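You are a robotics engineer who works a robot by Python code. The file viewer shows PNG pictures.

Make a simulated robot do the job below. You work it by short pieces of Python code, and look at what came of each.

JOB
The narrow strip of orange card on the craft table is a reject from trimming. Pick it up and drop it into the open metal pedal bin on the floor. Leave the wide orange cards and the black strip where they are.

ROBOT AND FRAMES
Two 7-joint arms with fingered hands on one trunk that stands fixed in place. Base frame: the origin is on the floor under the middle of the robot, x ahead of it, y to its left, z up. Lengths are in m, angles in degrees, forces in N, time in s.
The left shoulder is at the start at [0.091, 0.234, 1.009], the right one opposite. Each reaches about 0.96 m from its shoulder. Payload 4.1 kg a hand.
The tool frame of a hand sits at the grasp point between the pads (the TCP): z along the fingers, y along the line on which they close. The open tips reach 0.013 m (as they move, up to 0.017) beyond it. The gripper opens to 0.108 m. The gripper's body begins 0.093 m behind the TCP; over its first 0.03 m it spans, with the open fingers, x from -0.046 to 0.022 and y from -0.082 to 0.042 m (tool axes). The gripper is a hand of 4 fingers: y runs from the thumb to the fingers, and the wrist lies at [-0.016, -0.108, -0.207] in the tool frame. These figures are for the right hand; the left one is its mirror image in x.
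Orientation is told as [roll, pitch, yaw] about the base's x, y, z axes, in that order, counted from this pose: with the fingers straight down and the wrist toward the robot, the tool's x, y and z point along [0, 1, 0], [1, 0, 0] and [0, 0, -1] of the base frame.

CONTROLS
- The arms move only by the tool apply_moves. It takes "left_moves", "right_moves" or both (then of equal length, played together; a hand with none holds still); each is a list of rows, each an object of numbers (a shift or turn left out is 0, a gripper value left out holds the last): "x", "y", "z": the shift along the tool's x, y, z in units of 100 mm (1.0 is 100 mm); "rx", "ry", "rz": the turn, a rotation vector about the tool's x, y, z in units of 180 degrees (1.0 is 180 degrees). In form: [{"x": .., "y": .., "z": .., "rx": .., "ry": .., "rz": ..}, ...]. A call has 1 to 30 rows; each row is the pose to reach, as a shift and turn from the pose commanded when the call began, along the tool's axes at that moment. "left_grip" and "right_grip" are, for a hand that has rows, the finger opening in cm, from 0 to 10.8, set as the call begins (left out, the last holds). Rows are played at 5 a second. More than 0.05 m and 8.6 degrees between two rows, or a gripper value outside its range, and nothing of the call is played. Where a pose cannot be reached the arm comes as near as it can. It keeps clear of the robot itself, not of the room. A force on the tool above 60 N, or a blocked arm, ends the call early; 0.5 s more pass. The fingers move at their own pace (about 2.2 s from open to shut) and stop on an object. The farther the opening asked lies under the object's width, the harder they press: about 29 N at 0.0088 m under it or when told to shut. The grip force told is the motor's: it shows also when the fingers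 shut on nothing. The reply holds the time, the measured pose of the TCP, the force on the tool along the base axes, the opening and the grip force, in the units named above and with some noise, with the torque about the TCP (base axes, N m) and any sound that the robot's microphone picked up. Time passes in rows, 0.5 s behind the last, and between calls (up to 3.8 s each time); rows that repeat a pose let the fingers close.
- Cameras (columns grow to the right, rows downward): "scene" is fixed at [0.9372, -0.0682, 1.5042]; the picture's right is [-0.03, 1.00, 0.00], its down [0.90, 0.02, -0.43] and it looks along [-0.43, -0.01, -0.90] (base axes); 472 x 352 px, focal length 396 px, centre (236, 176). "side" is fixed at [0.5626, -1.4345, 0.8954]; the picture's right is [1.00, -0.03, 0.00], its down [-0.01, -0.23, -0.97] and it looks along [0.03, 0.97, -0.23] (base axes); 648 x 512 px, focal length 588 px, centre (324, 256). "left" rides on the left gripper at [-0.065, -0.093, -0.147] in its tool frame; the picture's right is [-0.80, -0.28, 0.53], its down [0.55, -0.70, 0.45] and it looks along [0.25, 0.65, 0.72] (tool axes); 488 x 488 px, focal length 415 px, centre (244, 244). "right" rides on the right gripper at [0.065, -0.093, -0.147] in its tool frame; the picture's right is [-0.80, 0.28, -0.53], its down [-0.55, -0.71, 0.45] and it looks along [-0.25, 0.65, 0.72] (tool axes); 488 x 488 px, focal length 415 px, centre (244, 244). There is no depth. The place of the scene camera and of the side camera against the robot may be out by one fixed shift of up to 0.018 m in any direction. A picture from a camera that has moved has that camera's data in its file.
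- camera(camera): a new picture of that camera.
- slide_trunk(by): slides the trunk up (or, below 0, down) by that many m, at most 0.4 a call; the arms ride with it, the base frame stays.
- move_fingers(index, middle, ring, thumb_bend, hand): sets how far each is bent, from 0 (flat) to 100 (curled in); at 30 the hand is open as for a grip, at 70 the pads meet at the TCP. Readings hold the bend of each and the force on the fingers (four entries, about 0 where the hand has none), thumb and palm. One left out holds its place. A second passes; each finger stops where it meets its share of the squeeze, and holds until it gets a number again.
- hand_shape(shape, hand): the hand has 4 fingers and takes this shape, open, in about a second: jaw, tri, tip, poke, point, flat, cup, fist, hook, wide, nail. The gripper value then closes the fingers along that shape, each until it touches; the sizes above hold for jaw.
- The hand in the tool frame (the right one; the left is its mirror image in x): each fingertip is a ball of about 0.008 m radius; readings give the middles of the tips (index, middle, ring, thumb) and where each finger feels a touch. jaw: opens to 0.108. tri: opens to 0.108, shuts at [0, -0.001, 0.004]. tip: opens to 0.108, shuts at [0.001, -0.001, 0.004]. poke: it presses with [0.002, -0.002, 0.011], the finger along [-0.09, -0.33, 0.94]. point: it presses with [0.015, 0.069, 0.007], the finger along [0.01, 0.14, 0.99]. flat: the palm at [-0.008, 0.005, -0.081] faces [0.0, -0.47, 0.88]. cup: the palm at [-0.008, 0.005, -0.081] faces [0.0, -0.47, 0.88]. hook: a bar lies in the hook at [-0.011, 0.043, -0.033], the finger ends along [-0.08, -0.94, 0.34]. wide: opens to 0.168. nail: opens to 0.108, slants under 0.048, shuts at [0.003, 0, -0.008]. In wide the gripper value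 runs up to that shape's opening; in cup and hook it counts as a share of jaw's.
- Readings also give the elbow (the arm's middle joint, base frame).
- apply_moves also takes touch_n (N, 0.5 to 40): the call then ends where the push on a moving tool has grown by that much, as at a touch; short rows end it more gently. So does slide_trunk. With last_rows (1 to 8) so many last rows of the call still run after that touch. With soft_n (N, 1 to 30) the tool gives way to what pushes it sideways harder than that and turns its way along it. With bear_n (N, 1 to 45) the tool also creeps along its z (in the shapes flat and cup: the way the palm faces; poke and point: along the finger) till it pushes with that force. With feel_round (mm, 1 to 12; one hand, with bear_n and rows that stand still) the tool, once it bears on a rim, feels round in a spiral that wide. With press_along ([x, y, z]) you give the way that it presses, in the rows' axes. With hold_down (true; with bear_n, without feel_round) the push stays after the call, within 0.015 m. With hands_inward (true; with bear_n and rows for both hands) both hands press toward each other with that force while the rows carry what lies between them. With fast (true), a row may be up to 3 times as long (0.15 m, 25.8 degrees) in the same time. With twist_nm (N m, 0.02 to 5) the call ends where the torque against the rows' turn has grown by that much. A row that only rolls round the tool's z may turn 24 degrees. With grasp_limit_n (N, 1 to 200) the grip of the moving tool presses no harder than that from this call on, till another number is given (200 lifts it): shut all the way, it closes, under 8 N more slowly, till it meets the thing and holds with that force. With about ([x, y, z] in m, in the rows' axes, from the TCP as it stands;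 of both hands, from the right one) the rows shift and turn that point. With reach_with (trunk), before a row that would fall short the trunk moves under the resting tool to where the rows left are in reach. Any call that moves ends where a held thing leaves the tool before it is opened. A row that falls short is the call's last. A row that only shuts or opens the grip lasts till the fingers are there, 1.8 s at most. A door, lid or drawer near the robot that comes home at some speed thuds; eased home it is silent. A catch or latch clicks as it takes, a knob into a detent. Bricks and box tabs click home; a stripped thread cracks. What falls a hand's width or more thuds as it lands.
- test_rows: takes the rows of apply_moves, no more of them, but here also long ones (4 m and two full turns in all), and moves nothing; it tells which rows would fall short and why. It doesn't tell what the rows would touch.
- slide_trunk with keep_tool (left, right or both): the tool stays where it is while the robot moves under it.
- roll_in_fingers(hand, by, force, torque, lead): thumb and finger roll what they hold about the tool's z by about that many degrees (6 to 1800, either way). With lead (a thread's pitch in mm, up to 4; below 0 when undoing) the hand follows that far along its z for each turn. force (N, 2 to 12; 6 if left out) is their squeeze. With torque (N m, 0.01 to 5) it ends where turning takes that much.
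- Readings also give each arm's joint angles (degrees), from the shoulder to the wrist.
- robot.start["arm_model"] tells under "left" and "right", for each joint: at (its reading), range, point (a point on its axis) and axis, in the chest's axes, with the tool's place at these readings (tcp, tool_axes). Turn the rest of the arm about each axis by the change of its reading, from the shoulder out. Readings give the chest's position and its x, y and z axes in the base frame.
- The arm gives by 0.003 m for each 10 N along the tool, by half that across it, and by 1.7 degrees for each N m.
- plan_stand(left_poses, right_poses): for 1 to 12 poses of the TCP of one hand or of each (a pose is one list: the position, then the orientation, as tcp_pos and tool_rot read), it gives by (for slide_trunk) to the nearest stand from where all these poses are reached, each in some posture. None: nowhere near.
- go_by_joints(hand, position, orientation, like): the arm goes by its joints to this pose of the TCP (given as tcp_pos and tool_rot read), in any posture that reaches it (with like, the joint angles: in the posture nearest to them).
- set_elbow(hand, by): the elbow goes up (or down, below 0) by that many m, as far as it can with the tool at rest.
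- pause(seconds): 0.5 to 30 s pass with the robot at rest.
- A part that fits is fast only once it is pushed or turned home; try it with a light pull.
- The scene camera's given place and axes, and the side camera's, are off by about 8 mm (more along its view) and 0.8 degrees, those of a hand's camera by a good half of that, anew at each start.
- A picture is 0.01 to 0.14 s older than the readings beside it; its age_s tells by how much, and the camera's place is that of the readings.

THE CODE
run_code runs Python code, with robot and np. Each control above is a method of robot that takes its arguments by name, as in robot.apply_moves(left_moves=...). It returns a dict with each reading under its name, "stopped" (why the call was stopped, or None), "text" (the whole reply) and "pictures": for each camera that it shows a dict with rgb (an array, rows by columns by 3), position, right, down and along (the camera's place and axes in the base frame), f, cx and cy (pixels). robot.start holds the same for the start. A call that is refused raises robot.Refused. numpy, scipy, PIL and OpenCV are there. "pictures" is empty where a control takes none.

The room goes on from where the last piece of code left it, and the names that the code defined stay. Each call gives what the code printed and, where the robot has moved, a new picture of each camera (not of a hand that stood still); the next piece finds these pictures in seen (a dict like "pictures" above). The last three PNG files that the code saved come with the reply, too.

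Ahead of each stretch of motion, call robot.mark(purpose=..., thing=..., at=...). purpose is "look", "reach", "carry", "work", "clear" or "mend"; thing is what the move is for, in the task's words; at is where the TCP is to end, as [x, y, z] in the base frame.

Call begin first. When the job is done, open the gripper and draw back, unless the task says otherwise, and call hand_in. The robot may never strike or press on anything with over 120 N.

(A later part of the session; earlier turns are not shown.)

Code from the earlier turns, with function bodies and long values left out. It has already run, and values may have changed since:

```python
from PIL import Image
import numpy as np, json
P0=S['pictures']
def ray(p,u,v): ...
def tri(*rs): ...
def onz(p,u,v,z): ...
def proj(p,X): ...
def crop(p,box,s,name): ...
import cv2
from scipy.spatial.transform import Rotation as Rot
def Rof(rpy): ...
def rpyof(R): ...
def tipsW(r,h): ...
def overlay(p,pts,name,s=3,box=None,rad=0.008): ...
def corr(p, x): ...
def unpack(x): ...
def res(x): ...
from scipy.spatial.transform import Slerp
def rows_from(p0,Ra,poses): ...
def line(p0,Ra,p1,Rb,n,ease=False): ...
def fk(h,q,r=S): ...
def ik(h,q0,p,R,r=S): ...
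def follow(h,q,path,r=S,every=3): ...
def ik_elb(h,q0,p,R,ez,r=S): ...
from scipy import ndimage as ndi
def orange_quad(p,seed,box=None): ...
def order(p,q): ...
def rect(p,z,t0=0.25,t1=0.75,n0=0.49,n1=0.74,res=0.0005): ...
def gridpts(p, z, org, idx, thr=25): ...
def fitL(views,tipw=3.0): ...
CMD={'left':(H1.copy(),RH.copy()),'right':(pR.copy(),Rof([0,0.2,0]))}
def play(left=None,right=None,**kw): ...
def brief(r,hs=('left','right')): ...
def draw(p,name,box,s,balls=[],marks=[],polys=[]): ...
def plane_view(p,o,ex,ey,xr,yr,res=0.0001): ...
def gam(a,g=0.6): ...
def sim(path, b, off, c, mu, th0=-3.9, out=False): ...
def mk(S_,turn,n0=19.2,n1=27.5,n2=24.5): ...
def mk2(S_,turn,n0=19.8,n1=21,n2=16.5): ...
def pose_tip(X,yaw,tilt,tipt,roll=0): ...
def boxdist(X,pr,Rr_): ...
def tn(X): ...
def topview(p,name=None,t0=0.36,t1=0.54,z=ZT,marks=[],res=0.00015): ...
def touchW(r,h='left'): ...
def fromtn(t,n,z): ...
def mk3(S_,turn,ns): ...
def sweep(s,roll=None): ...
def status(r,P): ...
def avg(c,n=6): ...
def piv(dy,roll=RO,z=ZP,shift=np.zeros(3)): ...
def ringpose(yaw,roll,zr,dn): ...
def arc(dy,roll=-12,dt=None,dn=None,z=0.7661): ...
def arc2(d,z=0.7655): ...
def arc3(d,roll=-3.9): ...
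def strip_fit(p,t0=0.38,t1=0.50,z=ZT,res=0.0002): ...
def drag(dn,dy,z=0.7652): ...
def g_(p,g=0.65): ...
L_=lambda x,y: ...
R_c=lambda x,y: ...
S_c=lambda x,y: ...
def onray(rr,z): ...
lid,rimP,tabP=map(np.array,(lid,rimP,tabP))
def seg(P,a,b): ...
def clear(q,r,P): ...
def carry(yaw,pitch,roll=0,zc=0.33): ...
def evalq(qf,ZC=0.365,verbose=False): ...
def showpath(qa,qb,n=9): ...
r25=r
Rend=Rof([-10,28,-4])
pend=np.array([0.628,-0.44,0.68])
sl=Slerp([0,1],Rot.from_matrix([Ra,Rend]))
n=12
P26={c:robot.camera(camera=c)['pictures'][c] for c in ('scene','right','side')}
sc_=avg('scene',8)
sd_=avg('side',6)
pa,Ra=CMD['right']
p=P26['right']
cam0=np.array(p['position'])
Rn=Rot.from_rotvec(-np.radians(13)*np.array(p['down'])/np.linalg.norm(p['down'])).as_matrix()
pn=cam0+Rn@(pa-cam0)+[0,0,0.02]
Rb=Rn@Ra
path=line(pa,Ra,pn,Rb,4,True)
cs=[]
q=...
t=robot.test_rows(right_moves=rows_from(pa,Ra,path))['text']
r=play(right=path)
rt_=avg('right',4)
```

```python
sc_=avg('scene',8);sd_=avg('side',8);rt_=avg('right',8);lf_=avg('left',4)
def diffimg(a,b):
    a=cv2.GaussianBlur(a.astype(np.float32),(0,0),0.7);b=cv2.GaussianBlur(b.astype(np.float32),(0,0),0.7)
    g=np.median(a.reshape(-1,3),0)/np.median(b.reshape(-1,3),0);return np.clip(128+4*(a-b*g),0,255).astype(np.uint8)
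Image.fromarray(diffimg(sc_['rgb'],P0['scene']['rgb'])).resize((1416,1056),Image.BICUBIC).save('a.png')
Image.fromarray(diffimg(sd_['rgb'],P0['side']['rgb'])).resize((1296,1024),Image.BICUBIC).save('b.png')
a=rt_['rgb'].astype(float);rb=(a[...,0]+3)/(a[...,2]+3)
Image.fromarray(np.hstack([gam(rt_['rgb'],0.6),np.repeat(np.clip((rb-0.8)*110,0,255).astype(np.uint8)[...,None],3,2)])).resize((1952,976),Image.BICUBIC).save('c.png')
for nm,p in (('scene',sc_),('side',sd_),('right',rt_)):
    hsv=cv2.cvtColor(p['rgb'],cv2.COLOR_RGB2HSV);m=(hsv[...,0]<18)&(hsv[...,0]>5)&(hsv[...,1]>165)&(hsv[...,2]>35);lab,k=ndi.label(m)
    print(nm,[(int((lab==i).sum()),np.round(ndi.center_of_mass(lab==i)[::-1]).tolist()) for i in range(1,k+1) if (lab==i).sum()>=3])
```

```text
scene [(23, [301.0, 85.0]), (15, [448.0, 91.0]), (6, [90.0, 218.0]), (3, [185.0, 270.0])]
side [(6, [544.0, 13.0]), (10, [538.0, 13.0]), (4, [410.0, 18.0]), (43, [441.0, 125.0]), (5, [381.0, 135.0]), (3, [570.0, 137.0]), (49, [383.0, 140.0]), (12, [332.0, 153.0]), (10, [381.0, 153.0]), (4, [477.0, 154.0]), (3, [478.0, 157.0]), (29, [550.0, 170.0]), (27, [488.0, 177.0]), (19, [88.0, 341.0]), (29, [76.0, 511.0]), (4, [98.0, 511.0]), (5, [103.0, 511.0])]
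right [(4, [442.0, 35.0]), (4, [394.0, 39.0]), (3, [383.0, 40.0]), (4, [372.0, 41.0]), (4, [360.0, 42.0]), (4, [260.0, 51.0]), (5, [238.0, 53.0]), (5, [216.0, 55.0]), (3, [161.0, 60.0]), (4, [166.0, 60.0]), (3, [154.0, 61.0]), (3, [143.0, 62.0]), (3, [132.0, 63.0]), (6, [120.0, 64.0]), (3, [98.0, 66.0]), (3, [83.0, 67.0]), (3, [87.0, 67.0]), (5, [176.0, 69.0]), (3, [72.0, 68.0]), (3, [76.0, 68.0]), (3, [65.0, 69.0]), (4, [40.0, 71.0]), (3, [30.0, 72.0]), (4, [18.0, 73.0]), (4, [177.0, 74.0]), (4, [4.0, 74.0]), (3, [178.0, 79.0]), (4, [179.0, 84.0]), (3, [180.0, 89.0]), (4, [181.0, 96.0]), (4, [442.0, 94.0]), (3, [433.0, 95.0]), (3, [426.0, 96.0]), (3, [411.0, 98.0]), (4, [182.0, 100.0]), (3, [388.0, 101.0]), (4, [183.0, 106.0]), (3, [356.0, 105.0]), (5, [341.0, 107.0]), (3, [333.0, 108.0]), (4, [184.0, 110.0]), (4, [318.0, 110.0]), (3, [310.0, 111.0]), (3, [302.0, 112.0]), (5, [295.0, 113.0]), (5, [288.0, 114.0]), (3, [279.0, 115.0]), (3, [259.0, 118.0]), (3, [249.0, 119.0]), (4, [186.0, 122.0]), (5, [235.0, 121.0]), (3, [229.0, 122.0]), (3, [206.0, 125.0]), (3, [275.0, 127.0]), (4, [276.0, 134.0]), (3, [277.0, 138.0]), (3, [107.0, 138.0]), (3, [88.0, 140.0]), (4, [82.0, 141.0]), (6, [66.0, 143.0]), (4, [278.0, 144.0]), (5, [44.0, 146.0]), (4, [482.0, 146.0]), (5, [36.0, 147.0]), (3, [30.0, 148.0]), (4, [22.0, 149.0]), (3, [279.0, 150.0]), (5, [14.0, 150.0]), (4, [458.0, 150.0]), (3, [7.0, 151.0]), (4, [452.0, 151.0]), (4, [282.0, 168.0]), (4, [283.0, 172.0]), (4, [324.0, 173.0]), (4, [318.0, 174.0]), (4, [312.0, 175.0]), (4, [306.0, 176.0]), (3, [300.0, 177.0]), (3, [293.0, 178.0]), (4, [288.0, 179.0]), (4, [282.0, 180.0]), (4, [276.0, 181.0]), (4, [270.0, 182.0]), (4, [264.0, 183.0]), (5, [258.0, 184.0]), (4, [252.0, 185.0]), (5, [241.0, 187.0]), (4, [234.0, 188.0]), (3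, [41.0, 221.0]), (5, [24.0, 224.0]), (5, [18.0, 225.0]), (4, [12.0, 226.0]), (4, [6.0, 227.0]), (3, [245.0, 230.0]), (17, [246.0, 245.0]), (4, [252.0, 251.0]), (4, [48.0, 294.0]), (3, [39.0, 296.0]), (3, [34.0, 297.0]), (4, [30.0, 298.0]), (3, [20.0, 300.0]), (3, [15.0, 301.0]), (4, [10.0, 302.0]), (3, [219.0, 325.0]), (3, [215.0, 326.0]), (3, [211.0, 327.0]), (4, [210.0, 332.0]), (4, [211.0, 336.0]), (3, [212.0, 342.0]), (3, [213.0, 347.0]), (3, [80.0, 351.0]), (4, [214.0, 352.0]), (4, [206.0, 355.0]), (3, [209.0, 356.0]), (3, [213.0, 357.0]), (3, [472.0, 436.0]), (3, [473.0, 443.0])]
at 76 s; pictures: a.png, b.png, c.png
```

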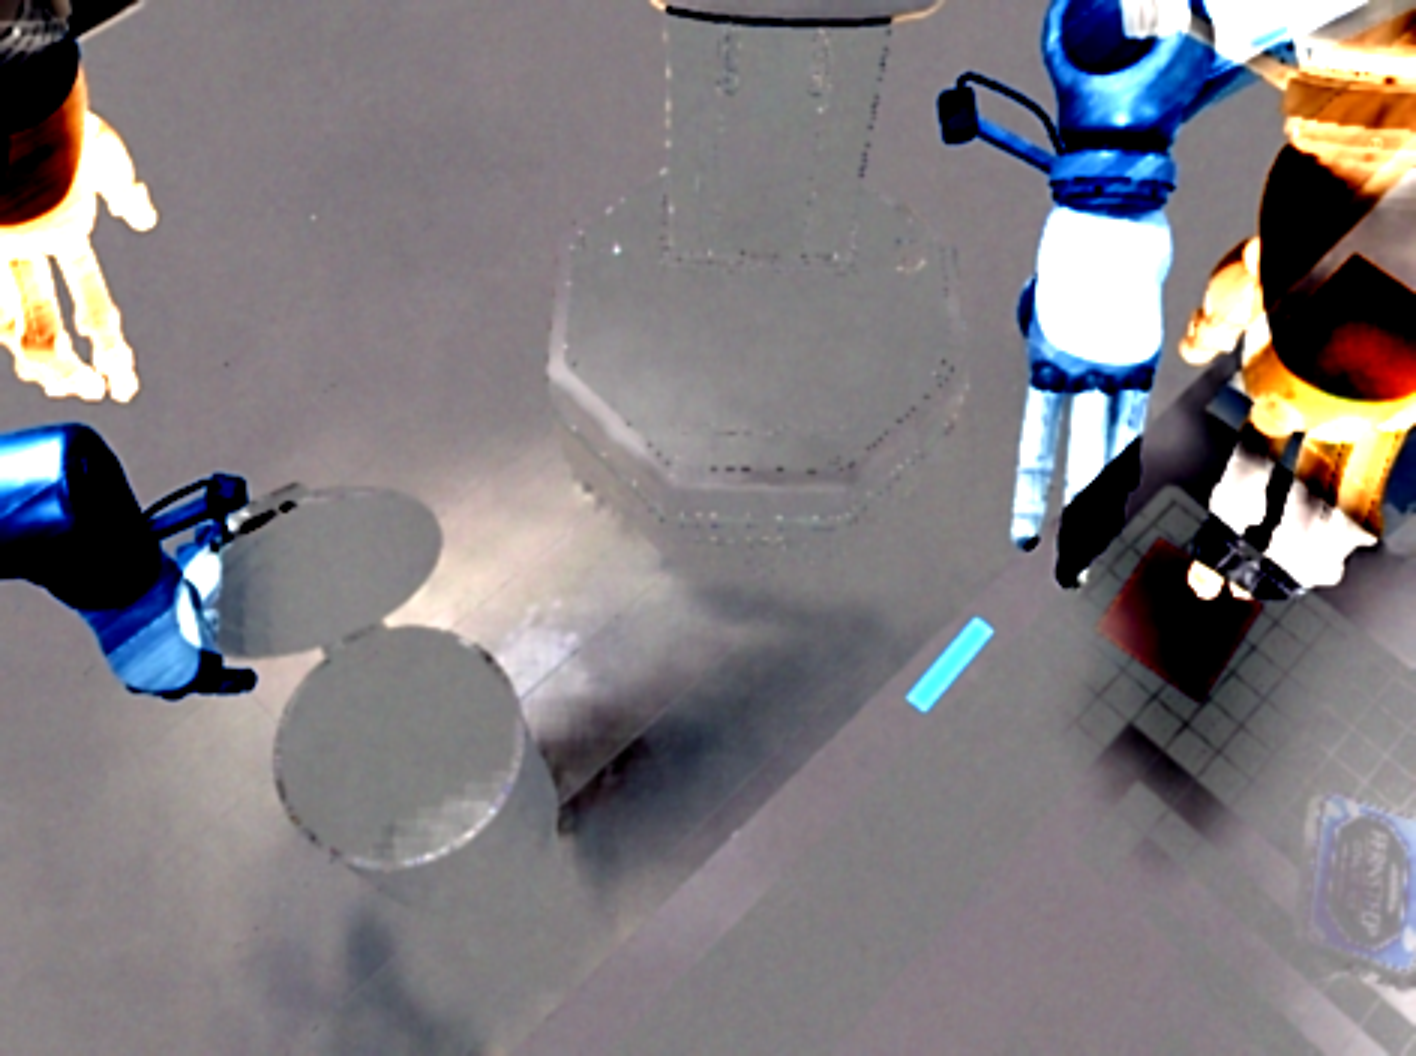

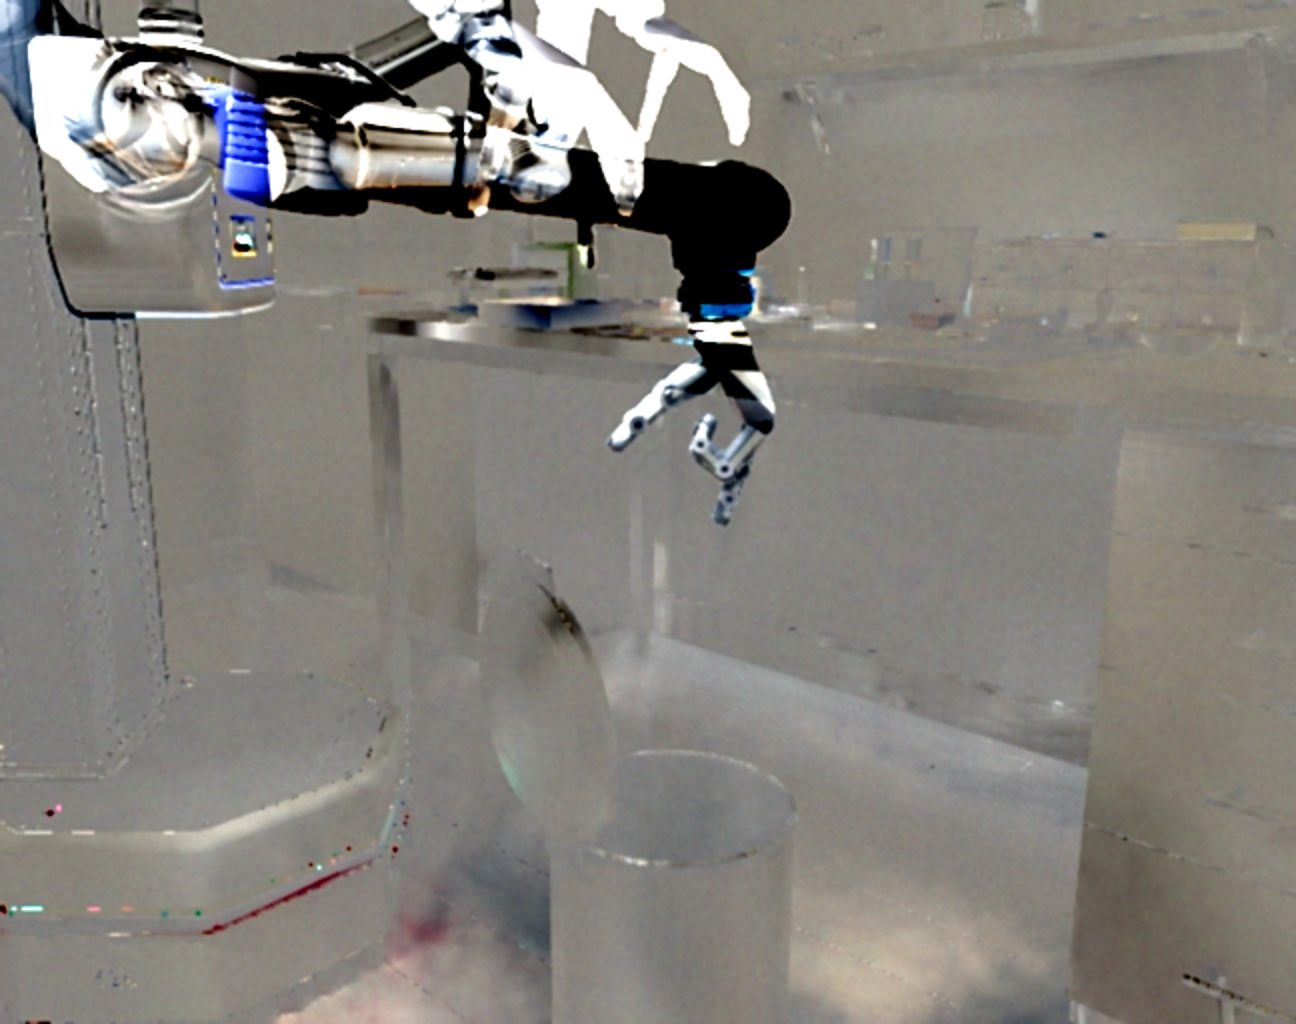

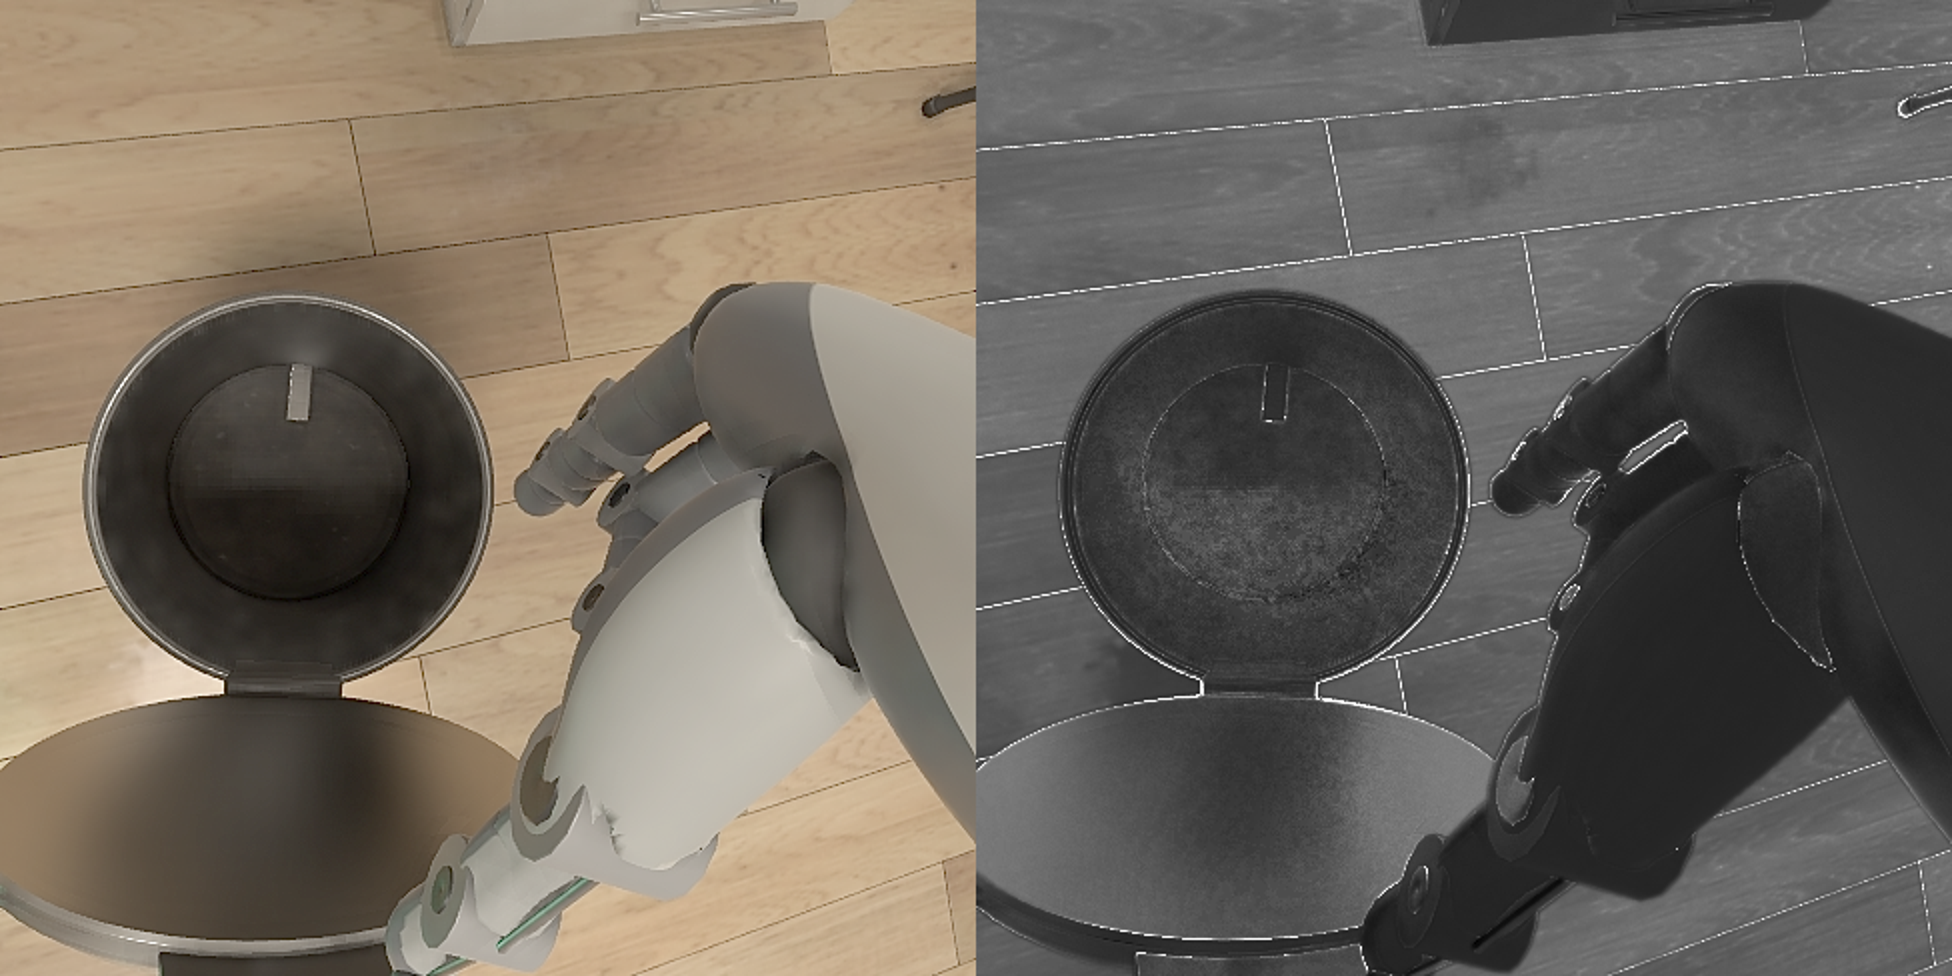

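```python
from PIL import Image
import inspect
pics={}
for c in ['scene','side','right','left']:
    r=robot.camera(camera=c)
    pics[c]=r['pictures'][c]
    print(c, np.round(pics[c]['position'],3), np.round(pics[c]['along'],2))
for c in ['scene','side','right']:
    im=Image.fromarray(np.asarray(pics[c]['rgb']).astype(np.uint8))
    im=im.resize((im.width*2,im.height*2),Image.LANCZOS)
    im.save(f'/tmp/now_{c}.png')
print(r['text'][:1500])
```

```text
scene [ 0.937 -0.068  1.504] [-0.43 -0.01 -0.9 ]
side [ 0.563 -1.434  0.895] [ 0.03  0.97 -0.23]
right [ 0.616 -0.348  0.863] [ 0.11 -0.21 -0.97]
left [0.437 0.075 0.989] [ 0.86  0.19 -0.46]
taken
at 76 s; pictures: now_scene.png, now_side.png, now_right.png
```

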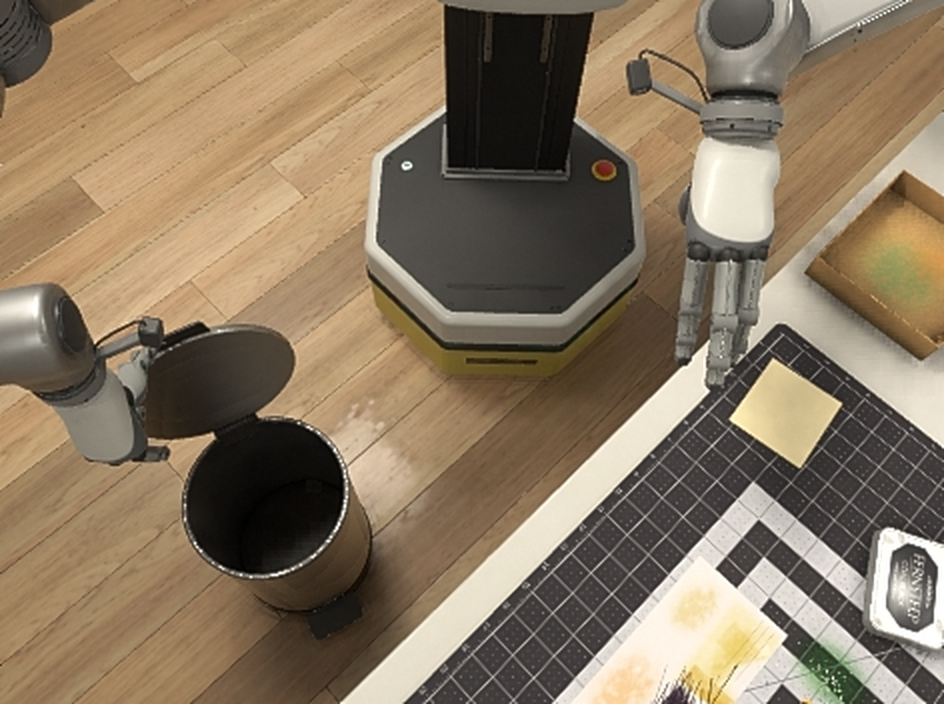

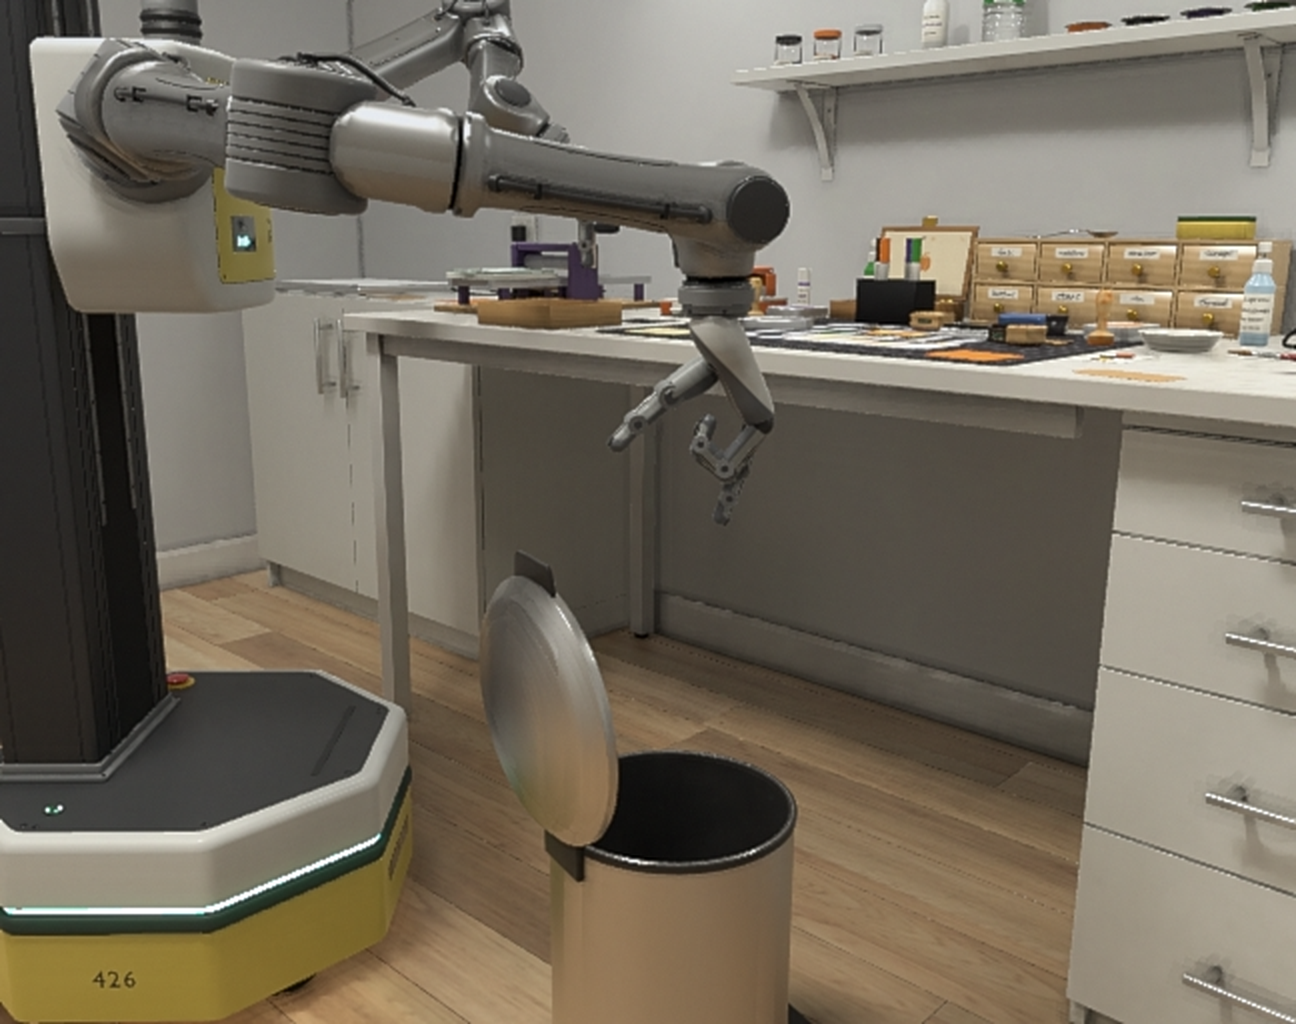

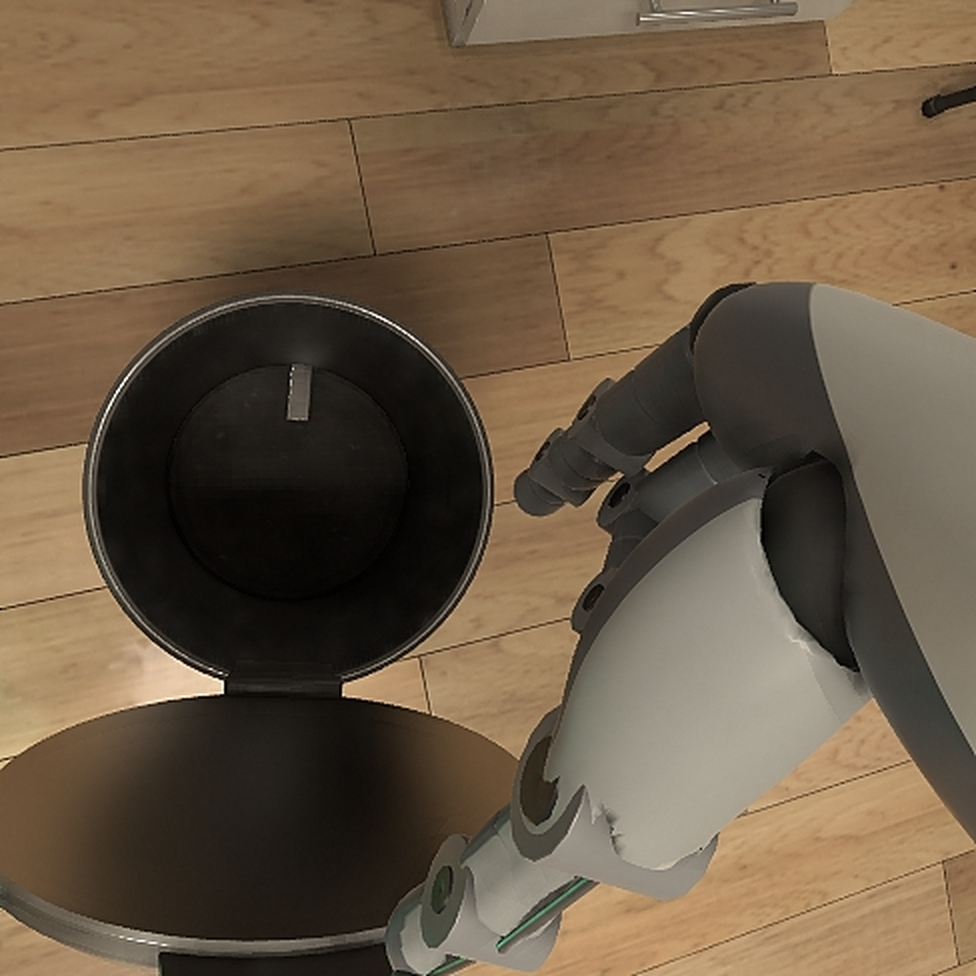

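```python
import os,glob,time
fs=sorted(glob.glob('/tmp/*.png')+glob.glob('*.png'),key=os.path.getmtime)
print(fs[-40:])
cands=[]
for k,v in list(globals().items()):
    if isinstance(v,dict) and 'rgb' in v and 'position' in v:
        cands.append((k,np.round(v['position'],3),np.round(v['along'],2),np.asarray(v['rgb']).shape))
    elif isinstance(v,dict):
        for k2,v2 in v.items():
            if isinstance(v2,dict) and 'rgb' in v2 and 'position' in v2:
                cands.append((k+'.'+str(k2),np.round(v2['position'],3),np.round(v2['along'],2),np.asarray(v2['rgb']).shape))
for c in cands:
    if c[3][0]==488: print(c)
A=avg('right',12)
a=np.asarray(A['rgb']).astype(float)
box=(70,165,220,315)
sub=a[box[1]:box[3],box[0]:box[2]]
sub=np.clip((sub/120.)**0.6*255,0,255).astype(np.uint8)
Image.fromarray(sub).resize((900,900),Image.BICUBIC).save('/tmp/bottom_zoom.png')
print(a[188:206,147:153].reshape(-1,3).mean(0))
```

```text
['scene0.png', 'right0.png', 'left0.png', 'side0.png', 'a.png', 'b.png', 'c.png', '/tmp/now_scene.png', '/tmp/now_side.png', '/tmp/now_right.png']
('seen.right', array([ 0.616, -0.348,  0.863]), array([ 0.11, -0.21, -0.97]), (488, 488, 3))
('seen.left', array([0.437, 0.075, 0.989]), array([ 0.86,  0.19, -0.46]), (488, 488, 3))
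('p', array([ 0.616, -0.348,  0.863]), array([ 0.11, -0.21, -0.97]), (488, 488, 3))
('P0.right', array([ 0.409, -0.346,  1.07 ]), array([ 0.65, -0.25, -0.72]), (488, 488, 3))
('P0.left', array([0.561, 0.1  , 1.173]), array([ 0.65,  0.25, -0.72]), (488, 488, 3))
('Q0.left', array([0.554, 0.098, 1.178]), array([ 0.64,  0.25, -0.72]), (488, 488, 3))
('Q0.right', array([ 0.402, -0.343,  1.077]), array([ 0.65, -0.25, -0.72]), (488, 488, 3))
('P1.right', array([ 0.409, -0.346,  1.07 ]), array([ 0.65, -0.25, -0.72]), (488, 488, 3))
('P1.left', array([0.536, 0.128, 1.007]), array([ 0.66, -0.24, -0.72]), (488, 488, 3))
('P2.right', array([ 0.491, -0.116,  0.671]), array([0.62, 0.44, 0.65]), (488, 488, 3))
('P2.left', array([0.54 , 0.122, 0.932]), array([ 0.65, -0.24, -0.72]), (488, 488, 3))
('pc', array([ 0.579, -0.102,  0.874]), array([ 0.43,  0.74, -0.51]), (488, 488, 3))
('P3.right', array([ 0.491, -0.116,  0.672]), array([0.62, 0.44, 0.65]), (488, 488, 3))
('P3.left', array([ 0.562, -0.055,  0.896]), array([ 0.42,  0.71, -0.57]), (488, 488, 3))
('P4.right', array([ 0.492, -0.117,  0.67 ]), array([0.62, 0.44, 0.65]), (488, 488, 3))
('P4.left', array([ 0.562, -0.062,  0.88 ]), array([ 0.39,  0.74, -0.55]), (488, 488, 3))
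('P5.right', array([ 0.492, -0.117,  0.67 ]), array([0.62, 0.44, 0.65]), (488, 488, 3))
('P5.left', array([ 0.51 , -0.022,  0.874]), array([ 0.69,  0.49, -0.53]), (488, 488, 3))
('P6.left', array([ 0.604, -0.09 ,  0.897]), array([ 0.34,  0.75, -0.57]), (488, 488, 3))
('P6.right', array([ 0.507, -0.135,  0.67 ]), array([0.62, 0.44, 0.65]), (488, 488, 3))
('P7.right', array([ 0.507, -0.134,  0.67 ]), array([0.62, 0.44, 0.65]), (488, 488, 3))
('P7.left', array([ 0.583, -0.094,  0.872]), array([ 0.43,  0.75, -0.51]), (488, 488, 3))
('P8.left', array([ 0.542, -0.069,  0.867]), array([ 0.63,  0.59, -0.5 ]), (488, 488, 3))
('pl', array([0.456, 0.044, 0.859]), array([ 0.87,  0.19, -0.46]), (488, 488, 3))
('pr_', array([ 0.525, -0.073,  0.671]), array([0.62, 0.44, 0.65]), (488, 488, 3))
('P9.left', array([ 0.544, -0.07 ,  0.867]), array([ 0.63,  0.6 , -0.5 ]), (488, 488, 3))
('PP.left', array([ 0.544, -0.07 ,  0.867]), array([ 0.63,  0.6 , -0.5 ]), (488, 488, 3))
('P10.left', array([ 0.592, -0.1  ,  0.868]), array([ 0.43,  0.75, -0.5 ]), (488, 488, 3))
('P11.left', array([ 0.538, -0.073,  0.867]), array([ 0.62,  0.61, -0.5 ]), (488, 488, 3))
('P12.left', array([ 0.594, -0.094,  0.865]), array([ 0.44,  0.76, -0.49]), (488, 488, 3))
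('P13.left', array([ 0.527, -0.048,  0.875]), array([ 0.71,  0.47, -0.52]), (488, 488, 3))
('P14.left', array([ 0.558, -0.066,  0.858]), array([ 0.64,  0.61, -0.46]), (488, 488, 3))
('P15.left', array([ 0.515, -0.036,  0.857]), array([ 0.77,  0.44, -0.46]), (488, 488, 3))
('P16.left', array([ 0.596, -0.096,  0.865]), array([ 0.46,  0.74, -0.49]), (488, 488, 3))
('P17.left', array([ 0.544, -0.065,  0.863]), array([ 0.65,  0.58, -0.49]), (488, 488, 3))
('P18.left', array([ 0.531, -0.034,  0.86 ]), array([ 0.64,  0.61, -0.47]), (488, 488, 3))
('P19.left', array([0.477, 0.018, 0.858]), array([ 0.82,  0.33, -0.46]), (488, 488, 3))
('P20.left', array([0.465, 0.046, 0.858]), array([ 0.87,  0.2 , -0.46]), (488, 488, 3))
('P20.right', array([ 0.525, -0.073,  0.671]), array([0.62, 0.44, 0.65]), (488, 488, 3))
('P21.left', array([0.465, 0.046, 0.858]), array([ 0.87,  0.2 , -0.46]), (488, 488, 3))
('P21.right', array([ 0.541, -0.053,  0.67 ]), array([0.62, 0.45, 0.65]), (488, 488, 3))
('P22.left', array([0.464, 0.046, 0.858]), array([ 0.87,  0.2 , -0.46]), (488, 488, 3))
('P22.right', array([ 0.541, -0.053,  0.67 ]), array([0.62, 0.45, 0.65]), (488, 488, 3))
('P23.right', array([ 0.444, -0.154,  0.771]), array([0.82, 0.53, 0.23]), (488, 488, 3))
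('P24.right', array([ 0.597, -0.215,  0.636]), array([ 0.35, -0.68, -0.64]), (488, 488, 3))
('P25.right', array([ 0.592, -0.225,  0.492]), array([ 0.35, -0.68, -0.65]), (488, 488, 3))
('P26.right', array([ 0.613, -0.347,  0.842]), array([ 0.23, -0.39, -0.89]), (488, 488, 3))
('rt_', array([ 0.616, -0.348,  0.863]), array([ 0.11, -0.21, -0.97]), (488, 488, 3))
('lf_', array([0.437, 0.075, 0.989]), array([ 0.86,  0.19, -0.46]), (488, 488, 3))
('pics.right', array([ 0.616, -0.348,  0.863]), array([ 0.11, -0.21, -0.97]), (488, 488, 3))
('pics.left', array([0.437, 0.075, 0.989]), array([ 0.86,  0.19, -0.46]), (488, 488, 3))
[88.9444 81.287  71.75  ]
at 76 s; pictures: bottom_zoom.png
```

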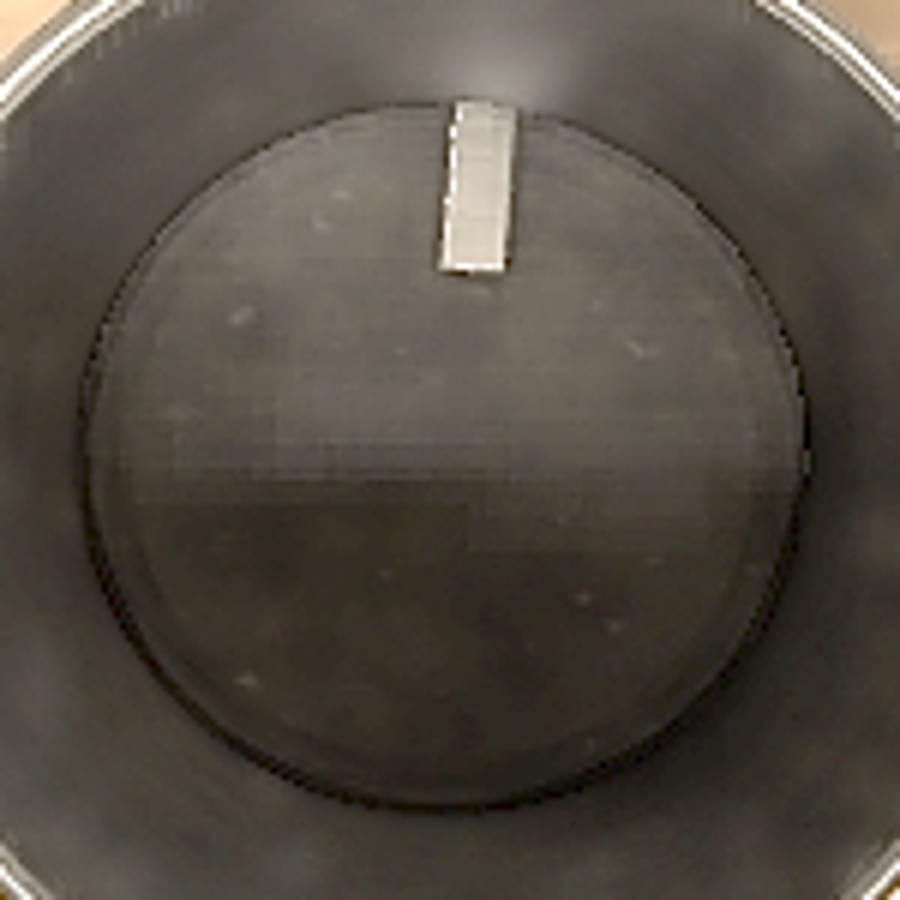

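```python
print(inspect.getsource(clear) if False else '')
pR=pics['right']; pS=pics['scene']; pD=pics['side']
hinge=onz(pR,142,340,0.345); print('hinge',hinge)
C=np.array([0.612,-0.368]); Rb=0.123; H=0.345
hd=(hinge[:2]-C); hd/=np.linalg.norm(hd); print('hinge dir',hd)
top=np.array([0.48,-0.43,0.615])
h0=np.array([*(C+hd*0.125),0.35]); ax=(top-h0); L=np.linalg.norm(ax); ax/=L
sidev=np.array([-hd[1],hd[0],0]); sidev-=ax*(sidev@ax); sidev/=np.linalg.norm(sidev)
nl=np.cross(ax,sidev); lc=h0+ax*L/2; print('lid',lc,L)
xs=np.arange(0.0,1.1,0.005); ys=np.arange(-1.0,0.1,0.005)
GX,GY=np.meshgrid(xs,ys,indexing='ij'); G=np.stack([GX,GY,0*GX],-1)
def geo_vis(cam):
    cam=np.asarray(cam,float); D=cam-G
    vis=np.ones(GX.shape,bool)
    for z in np.linspace(0,H,36):
        Pz=G+D*(z/cam[2]); vis&=np.hypot(Pz[...,0]-C[0],Pz[...,1]-C[1])>Rb
    t=((lc-G)@nl)/(D@nl); Pl=G+D*t[...,None]
    vis&=~((t>0)&(t<1)&(np.linalg.norm(Pl-lc,axis=-1)<L/2+0.005))
    return vis
def uv_of(p):
    D=G-np.asarray(p['position']); zc=D@np.asarray(p['along'])
    return p['cx']+p['f']*(D@np.asarray(p['right']))/zc, p['cy']+p['f']*(D@np.asarray(p['down']))/zc, zc
def wood(a):
    a=np.asarray(a).astype(float); return (a[...,0]>1.35*a[...,2])&(a[...,0]>55)
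def pic_vis(p,mask=None):
    u,v,zc=uv_of(p); a=np.asarray(p['rgb']); Hh,Ww=a.shape[:2]
    ok=(zc>0)&(u>=0)&(u<Ww-1)&(v>=0)&(v<Hh-1)
    m=wood(a) if mask is None else mask
    out=np.zeros(GX.shape,bool); out[ok]=m[v[ok].astype(int),u[ok].astype(int)]
    return out&geo_vis(p['position'])
V=pic_vis(pR)|pic_vis(pS)|pic_vis(pD)|pic_vis(P26['right'])
if 'scene' in P26: V|=pic_vis(P26['scene'])
inbin=np.hypot(GX-C[0],GY-C[1])<Rb
near=(np.hypot(GX-C[0],GY-C[1])<0.35)&~inbin
print('unseen near the bin cm2',(near&~V).sum()*0.25,'of',near.sum()*0.25)
img=np.zeros(GX.shape+(3,),np.uint8); img[V]=(200,200,200); img[inbin]=(0,0,255); img[near&~V]=(255,0,0)
Image.fromarray(img[::-1,::-1]).resize((880,880),Image.NEAREST).save('/tmp/cover.png')
for cam in [(0.62,-0.55,0.86),(0.62,-0.62,0.86),(0.62,-0.7,0.86),(0.55,-0.62,0.86),(0.55,-0.7,0.86),(0.5,-0.65,0.86),(0.5,-0.72,0.86),(0.45,-0.65,0.86),(0.45,-0.72,0.86)]:
    print(cam,(near&~V&~geo_vis(cam)).sum()*0.25)
print(CMD['right'])
```

```text
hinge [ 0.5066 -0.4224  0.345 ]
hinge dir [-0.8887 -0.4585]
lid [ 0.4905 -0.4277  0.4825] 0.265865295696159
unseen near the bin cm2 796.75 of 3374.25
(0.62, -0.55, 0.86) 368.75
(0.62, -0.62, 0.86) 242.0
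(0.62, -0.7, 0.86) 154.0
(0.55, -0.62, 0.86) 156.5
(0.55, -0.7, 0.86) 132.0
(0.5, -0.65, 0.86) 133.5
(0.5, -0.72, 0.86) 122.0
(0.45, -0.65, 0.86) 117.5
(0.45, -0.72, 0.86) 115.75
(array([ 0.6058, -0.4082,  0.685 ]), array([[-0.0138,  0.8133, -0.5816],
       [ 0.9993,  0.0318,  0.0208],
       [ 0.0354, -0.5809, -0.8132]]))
at 76 s; pictures: cover.png
```

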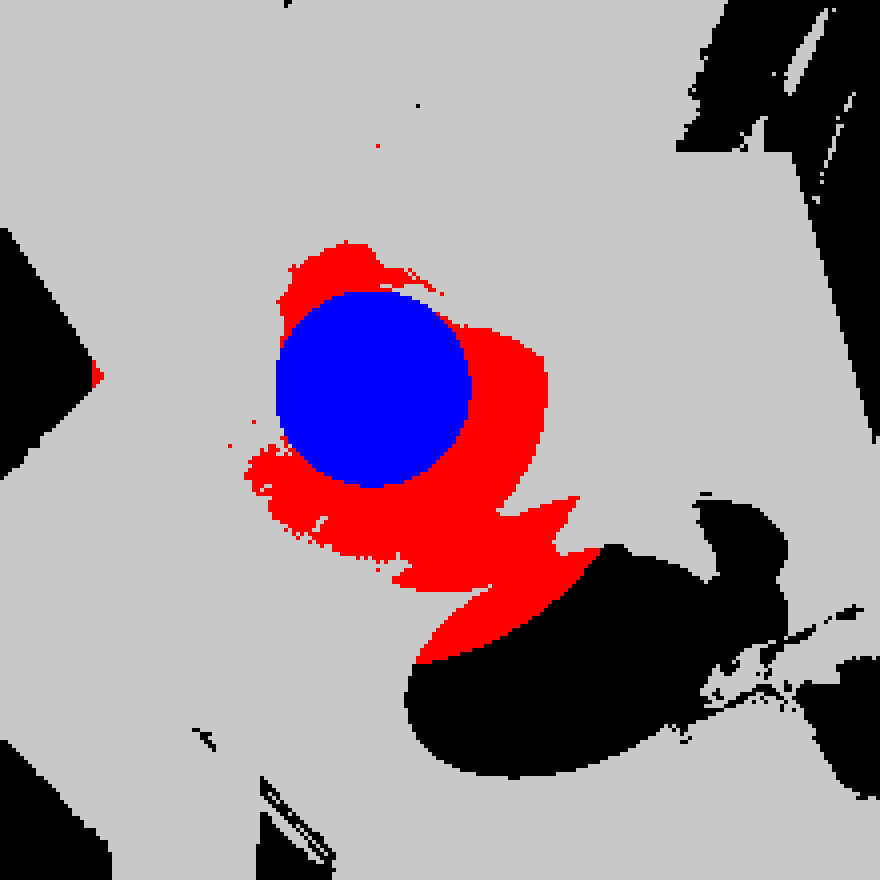

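```python
from scipy.spatial.transform import Rotation as Rot
import cv2
p0,R0=CMD['right']
camT=R0.T@(np.asarray(pR['position'])-p0); axT={k:R0.T@np.asarray(pR[k]) for k in ['right','down','along']}
free=np.ones((488,488),np.uint8)
cv2.fillPoly(free,[np.array([(488,160),(400,135),(345,140),(250,240),(275,300),(250,380),(185,450),(185,488),(488,488)])],0)
free=free.astype(bool)
un=~V&~inbin&(np.hypot(GX-0.5,GY+0.45)<0.42)&(GX<0.72)&(GY<-0.25)
print(un.sum()*0.25)
res=[]
for dx in (0,-0.04,-0.08):
  for dy in (-0.2,-0.25,-0.3):
    for rx in (0,6,12):
      for ry in (0,6,12):
        R=Rot.from_euler('xy',[rx,ry],degrees=True).as_matrix()@R0
        p=p0+np.array([dx,dy,0.03])
        pc_=dict(position=p+R@camT,f=pR['f'],cx=pR['cx'],cy=pR['cy'],rgb=pR['rgb'],**{k:R@axT[k] for k in axT})
        v=pic_vis(pc_,free)
        res.append(((un&~v).sum()*0.25,dx,dy,rx,ry))
res.sort(); print(res[:14])
```

```text
1512.25
[(np.float64(50.25), -0.08, -0.3, 12, 0), (np.float64(53.5), -0.08, -0.3, 6, 6), (np.float64(57.5), -0.08, -0.25, 6, 0), (np.float64(60.75), -0.04, -0.3, 12, 0), (np.float64(61.5), -0.08, -0.25, 6, 6), (np.float64(64.5), -0.08, -0.3, 6, 12), (np.float64(71.25), -0.08, -0.3, 12, 6), (np.float64(80.0), -0.04, -0.3, 12, 6), (np.float64(85.75), -0.08, -0.3, 0, 12), (np.float64(93.0), -0.04, -0.3, 6, 6), (np.float64(95.75), -0.08, -0.2, 6, 0), (np.float64(104.75), -0.08, -0.25, 0, 6), (np.float64(111.75), -0.04, -0.3, 6, 12), (np.float64(114.0), -0.08, -0.3, 12, 12)]
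at 76 s; pictures: none, as the robot has not moved
```

```python
R1=Rot.from_euler('xy',[6,0],degrees=True).as_matrix()@R0
p1=p0+np.array([-0.08,-0.26,0.035])
N=11
path=[]
for i in range(1,N+1):
    s=i/N; e=s*s*(3-2*s)
    pos=p0+np.array([-0.08*e*e,-0.26*e,0.035*min(1,1.8*e)])
    path.append((pos,Rot.from_euler('x',6*e,degrees=True).as_matrix()@R0))
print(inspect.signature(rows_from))
rows=[]
for pos,R in path:
    d=R0.T@(pos-p0)*10; rv=Rot.from_matrix(R0.T@R).as_rotvec()/np.pi
    rows.append(dict(x=float(d[0]),y=float(d[1]),z=float(d[2]),rx=float(rv[0]),ry=float(rv[1]),rz=float(rv[2])))
print(robot.test_rows(right_moves=rows)['text'])
# clearance of the hand's box to the lid's top tab
box=np.array([[x,y,z] for x in np.linspace(-0.051,0.025,3) for y in np.linspace(-0.07,0.078,5) for z in np.linspace(-0.14,0.012,5)])
th=np.linspace(0,2*np.pi,60); rim=lc+(L/2+0.03)*(np.outer(np.cos(th),ax)+np.outer(np.sin(th),sidev))
for pos,R in path:
    B=pos+box@R.T
    print(np.round(pos,3), round(float(np.min(np.linalg.norm(B[:,None]-rim[None],axis=-1))),3))
```

```text
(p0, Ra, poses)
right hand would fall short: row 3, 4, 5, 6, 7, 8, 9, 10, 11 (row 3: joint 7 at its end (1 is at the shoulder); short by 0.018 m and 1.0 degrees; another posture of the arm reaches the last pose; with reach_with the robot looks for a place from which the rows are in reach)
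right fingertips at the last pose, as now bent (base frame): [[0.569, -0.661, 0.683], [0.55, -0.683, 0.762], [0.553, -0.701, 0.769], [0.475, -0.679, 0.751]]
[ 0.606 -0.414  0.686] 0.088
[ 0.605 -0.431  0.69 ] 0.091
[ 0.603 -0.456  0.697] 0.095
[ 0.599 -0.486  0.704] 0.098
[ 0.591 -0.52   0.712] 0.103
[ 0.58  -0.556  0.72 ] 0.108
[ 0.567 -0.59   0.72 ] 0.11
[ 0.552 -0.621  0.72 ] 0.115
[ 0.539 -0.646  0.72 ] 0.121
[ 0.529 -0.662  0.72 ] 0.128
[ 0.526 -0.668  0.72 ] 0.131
at 76 s; pictures: scene, side
```

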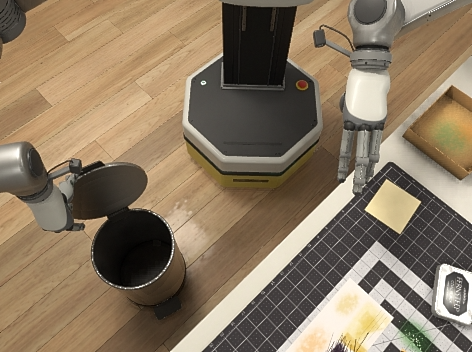

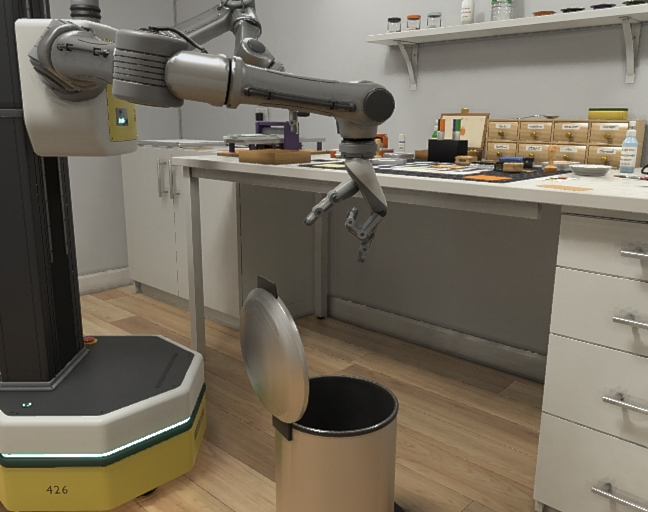

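```python
res=[]
for yaw in (-30,-40):
 for dx in (-0.06,-0.1,-0.14):
  for dy in (-0.2,-0.25,-0.3):
    for rx in (-6,0,6,12):
      for ry in (-6,0,6,12):
        R=Rot.from_euler('zxy',[yaw,rx,ry],degrees=True).as_matrix()@R0
        p=p0+np.array([dx,dy,0.035])
        pc_=dict(position=p+R@camT,f=pR['f'],cx=pR['cx'],cy=pR['cy'],rgb=pR['rgb'],**{k:R@axT[k] for k in axT})
        v=pic_vis(pc_,free)
        res.append((float((un&~v).sum()*0.25),yaw,dx,dy,rx,ry))
res.sort(); print(res[:14])
def mk(yaw,dx,dy,rx,ry,N=11):
    rv=Rot.from_euler('zxy',[yaw,rx,ry],degrees=True).as_rotvec(); path=[];rows=[]
    for i in range(1,N+1):
        s=i/N; e=s*s*(3-2*s)
        pos=p0+np.array([dx*e**1.5,dy*e,0.035*min(1,1.8*e)]); R=Rot.from_rotvec(rv*e).as_matrix()@R0
        path.append((pos,R))
        d=R0.T@(pos-p0)*10; w=Rot.from_matrix(R0.T@R).as_rotvec()/np.pi
        rows.append(dict(x=float(d[0]),y=float(d[1]),z=float(d[2]),rx=float(w[0]),ry=float(w[1]),rz=float(w[2])))
    return path,rows
for c in res[:4]:
    path,rows=mk(*c[1:])
    print(c,robot.test_rows(right_moves=rows)['text'][:200], min(float(np.min(np.linalg.norm((pos+box@R.T)[:,None]-rim[None],axis=-1))) for pos,R in path))
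```

```text
[(72.5, -30, -0.14, -0.3, 6, -6), (72.5, -30, -0.14, -0.3, 6, 0), (73.25, -30, -0.1, -0.3, 6, 0), (73.5, -40, -0.14, -0.3, 6, -6), (76.5, -30, -0.14, -0.3, 6, 12), (77.25, -40, -0.06, -0.3, 6, 0), (77.5, -40, -0.1, -0.3, 6, 0), (79.25, -30, -0.06, -0.3, 6, 0), (81.0, -30, -0.14, -0.2, 0, -6), (82.75, -40, -0.14, -0.3, 6, 12), (85.0, -30, -0.1, -0.3, 6, -6), (85.5, -40, -0.14, -0.3, 6, 0), (87.5, -40, -0.1, -0.3, 6, 12), (88.0, -40, -0.14, -0.3, 6, 6)]
(72.5, -30, -0.14, -0.3, 6, -6) right hand would fall short: row 5, 6, 7, 8, 9, 10, 11 (row 5: joint 7 at its end (1 is at the shoulder); short by 0.008 m and 1.0 degrees; another posture of the arm reaches the last pose; with reach 0.08715103778901237
(72.5, -30, -0.14, -0.3, 6, 0) right hand would fall short: row 5, 6, 7, 8, 9, 10, 11 (row 5: joint 7 at its end (1 is at the shoulder); short by 0.016 m and 1.0 degrees; another posture of the arm reaches the last pose; with reach 0.08750005942705341
(73.25, -30, -0.1, -0.3, 6, 0) right hand would fall short: row 5, 6, 7, 8, 9, 10, 11 (row 5: joint 7 at its end (1 is at the shoulder); short by 0.035 m and 3.0 degrees; another posture of the arm reaches the last pose; with reach 0.08782621169689585
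(73.5, -40, -0.14, -0.3, 6, -6) right hand would fall short: row 9, 10, 11 (row 9: joint 7 at its end (1 is at the shoulder); short by 0.03 m and 3.0 degrees; another posture of the arm reaches the last pose; with reach_with the rob 0.0866396234050602
at 76 s; pictures: scene, side
```

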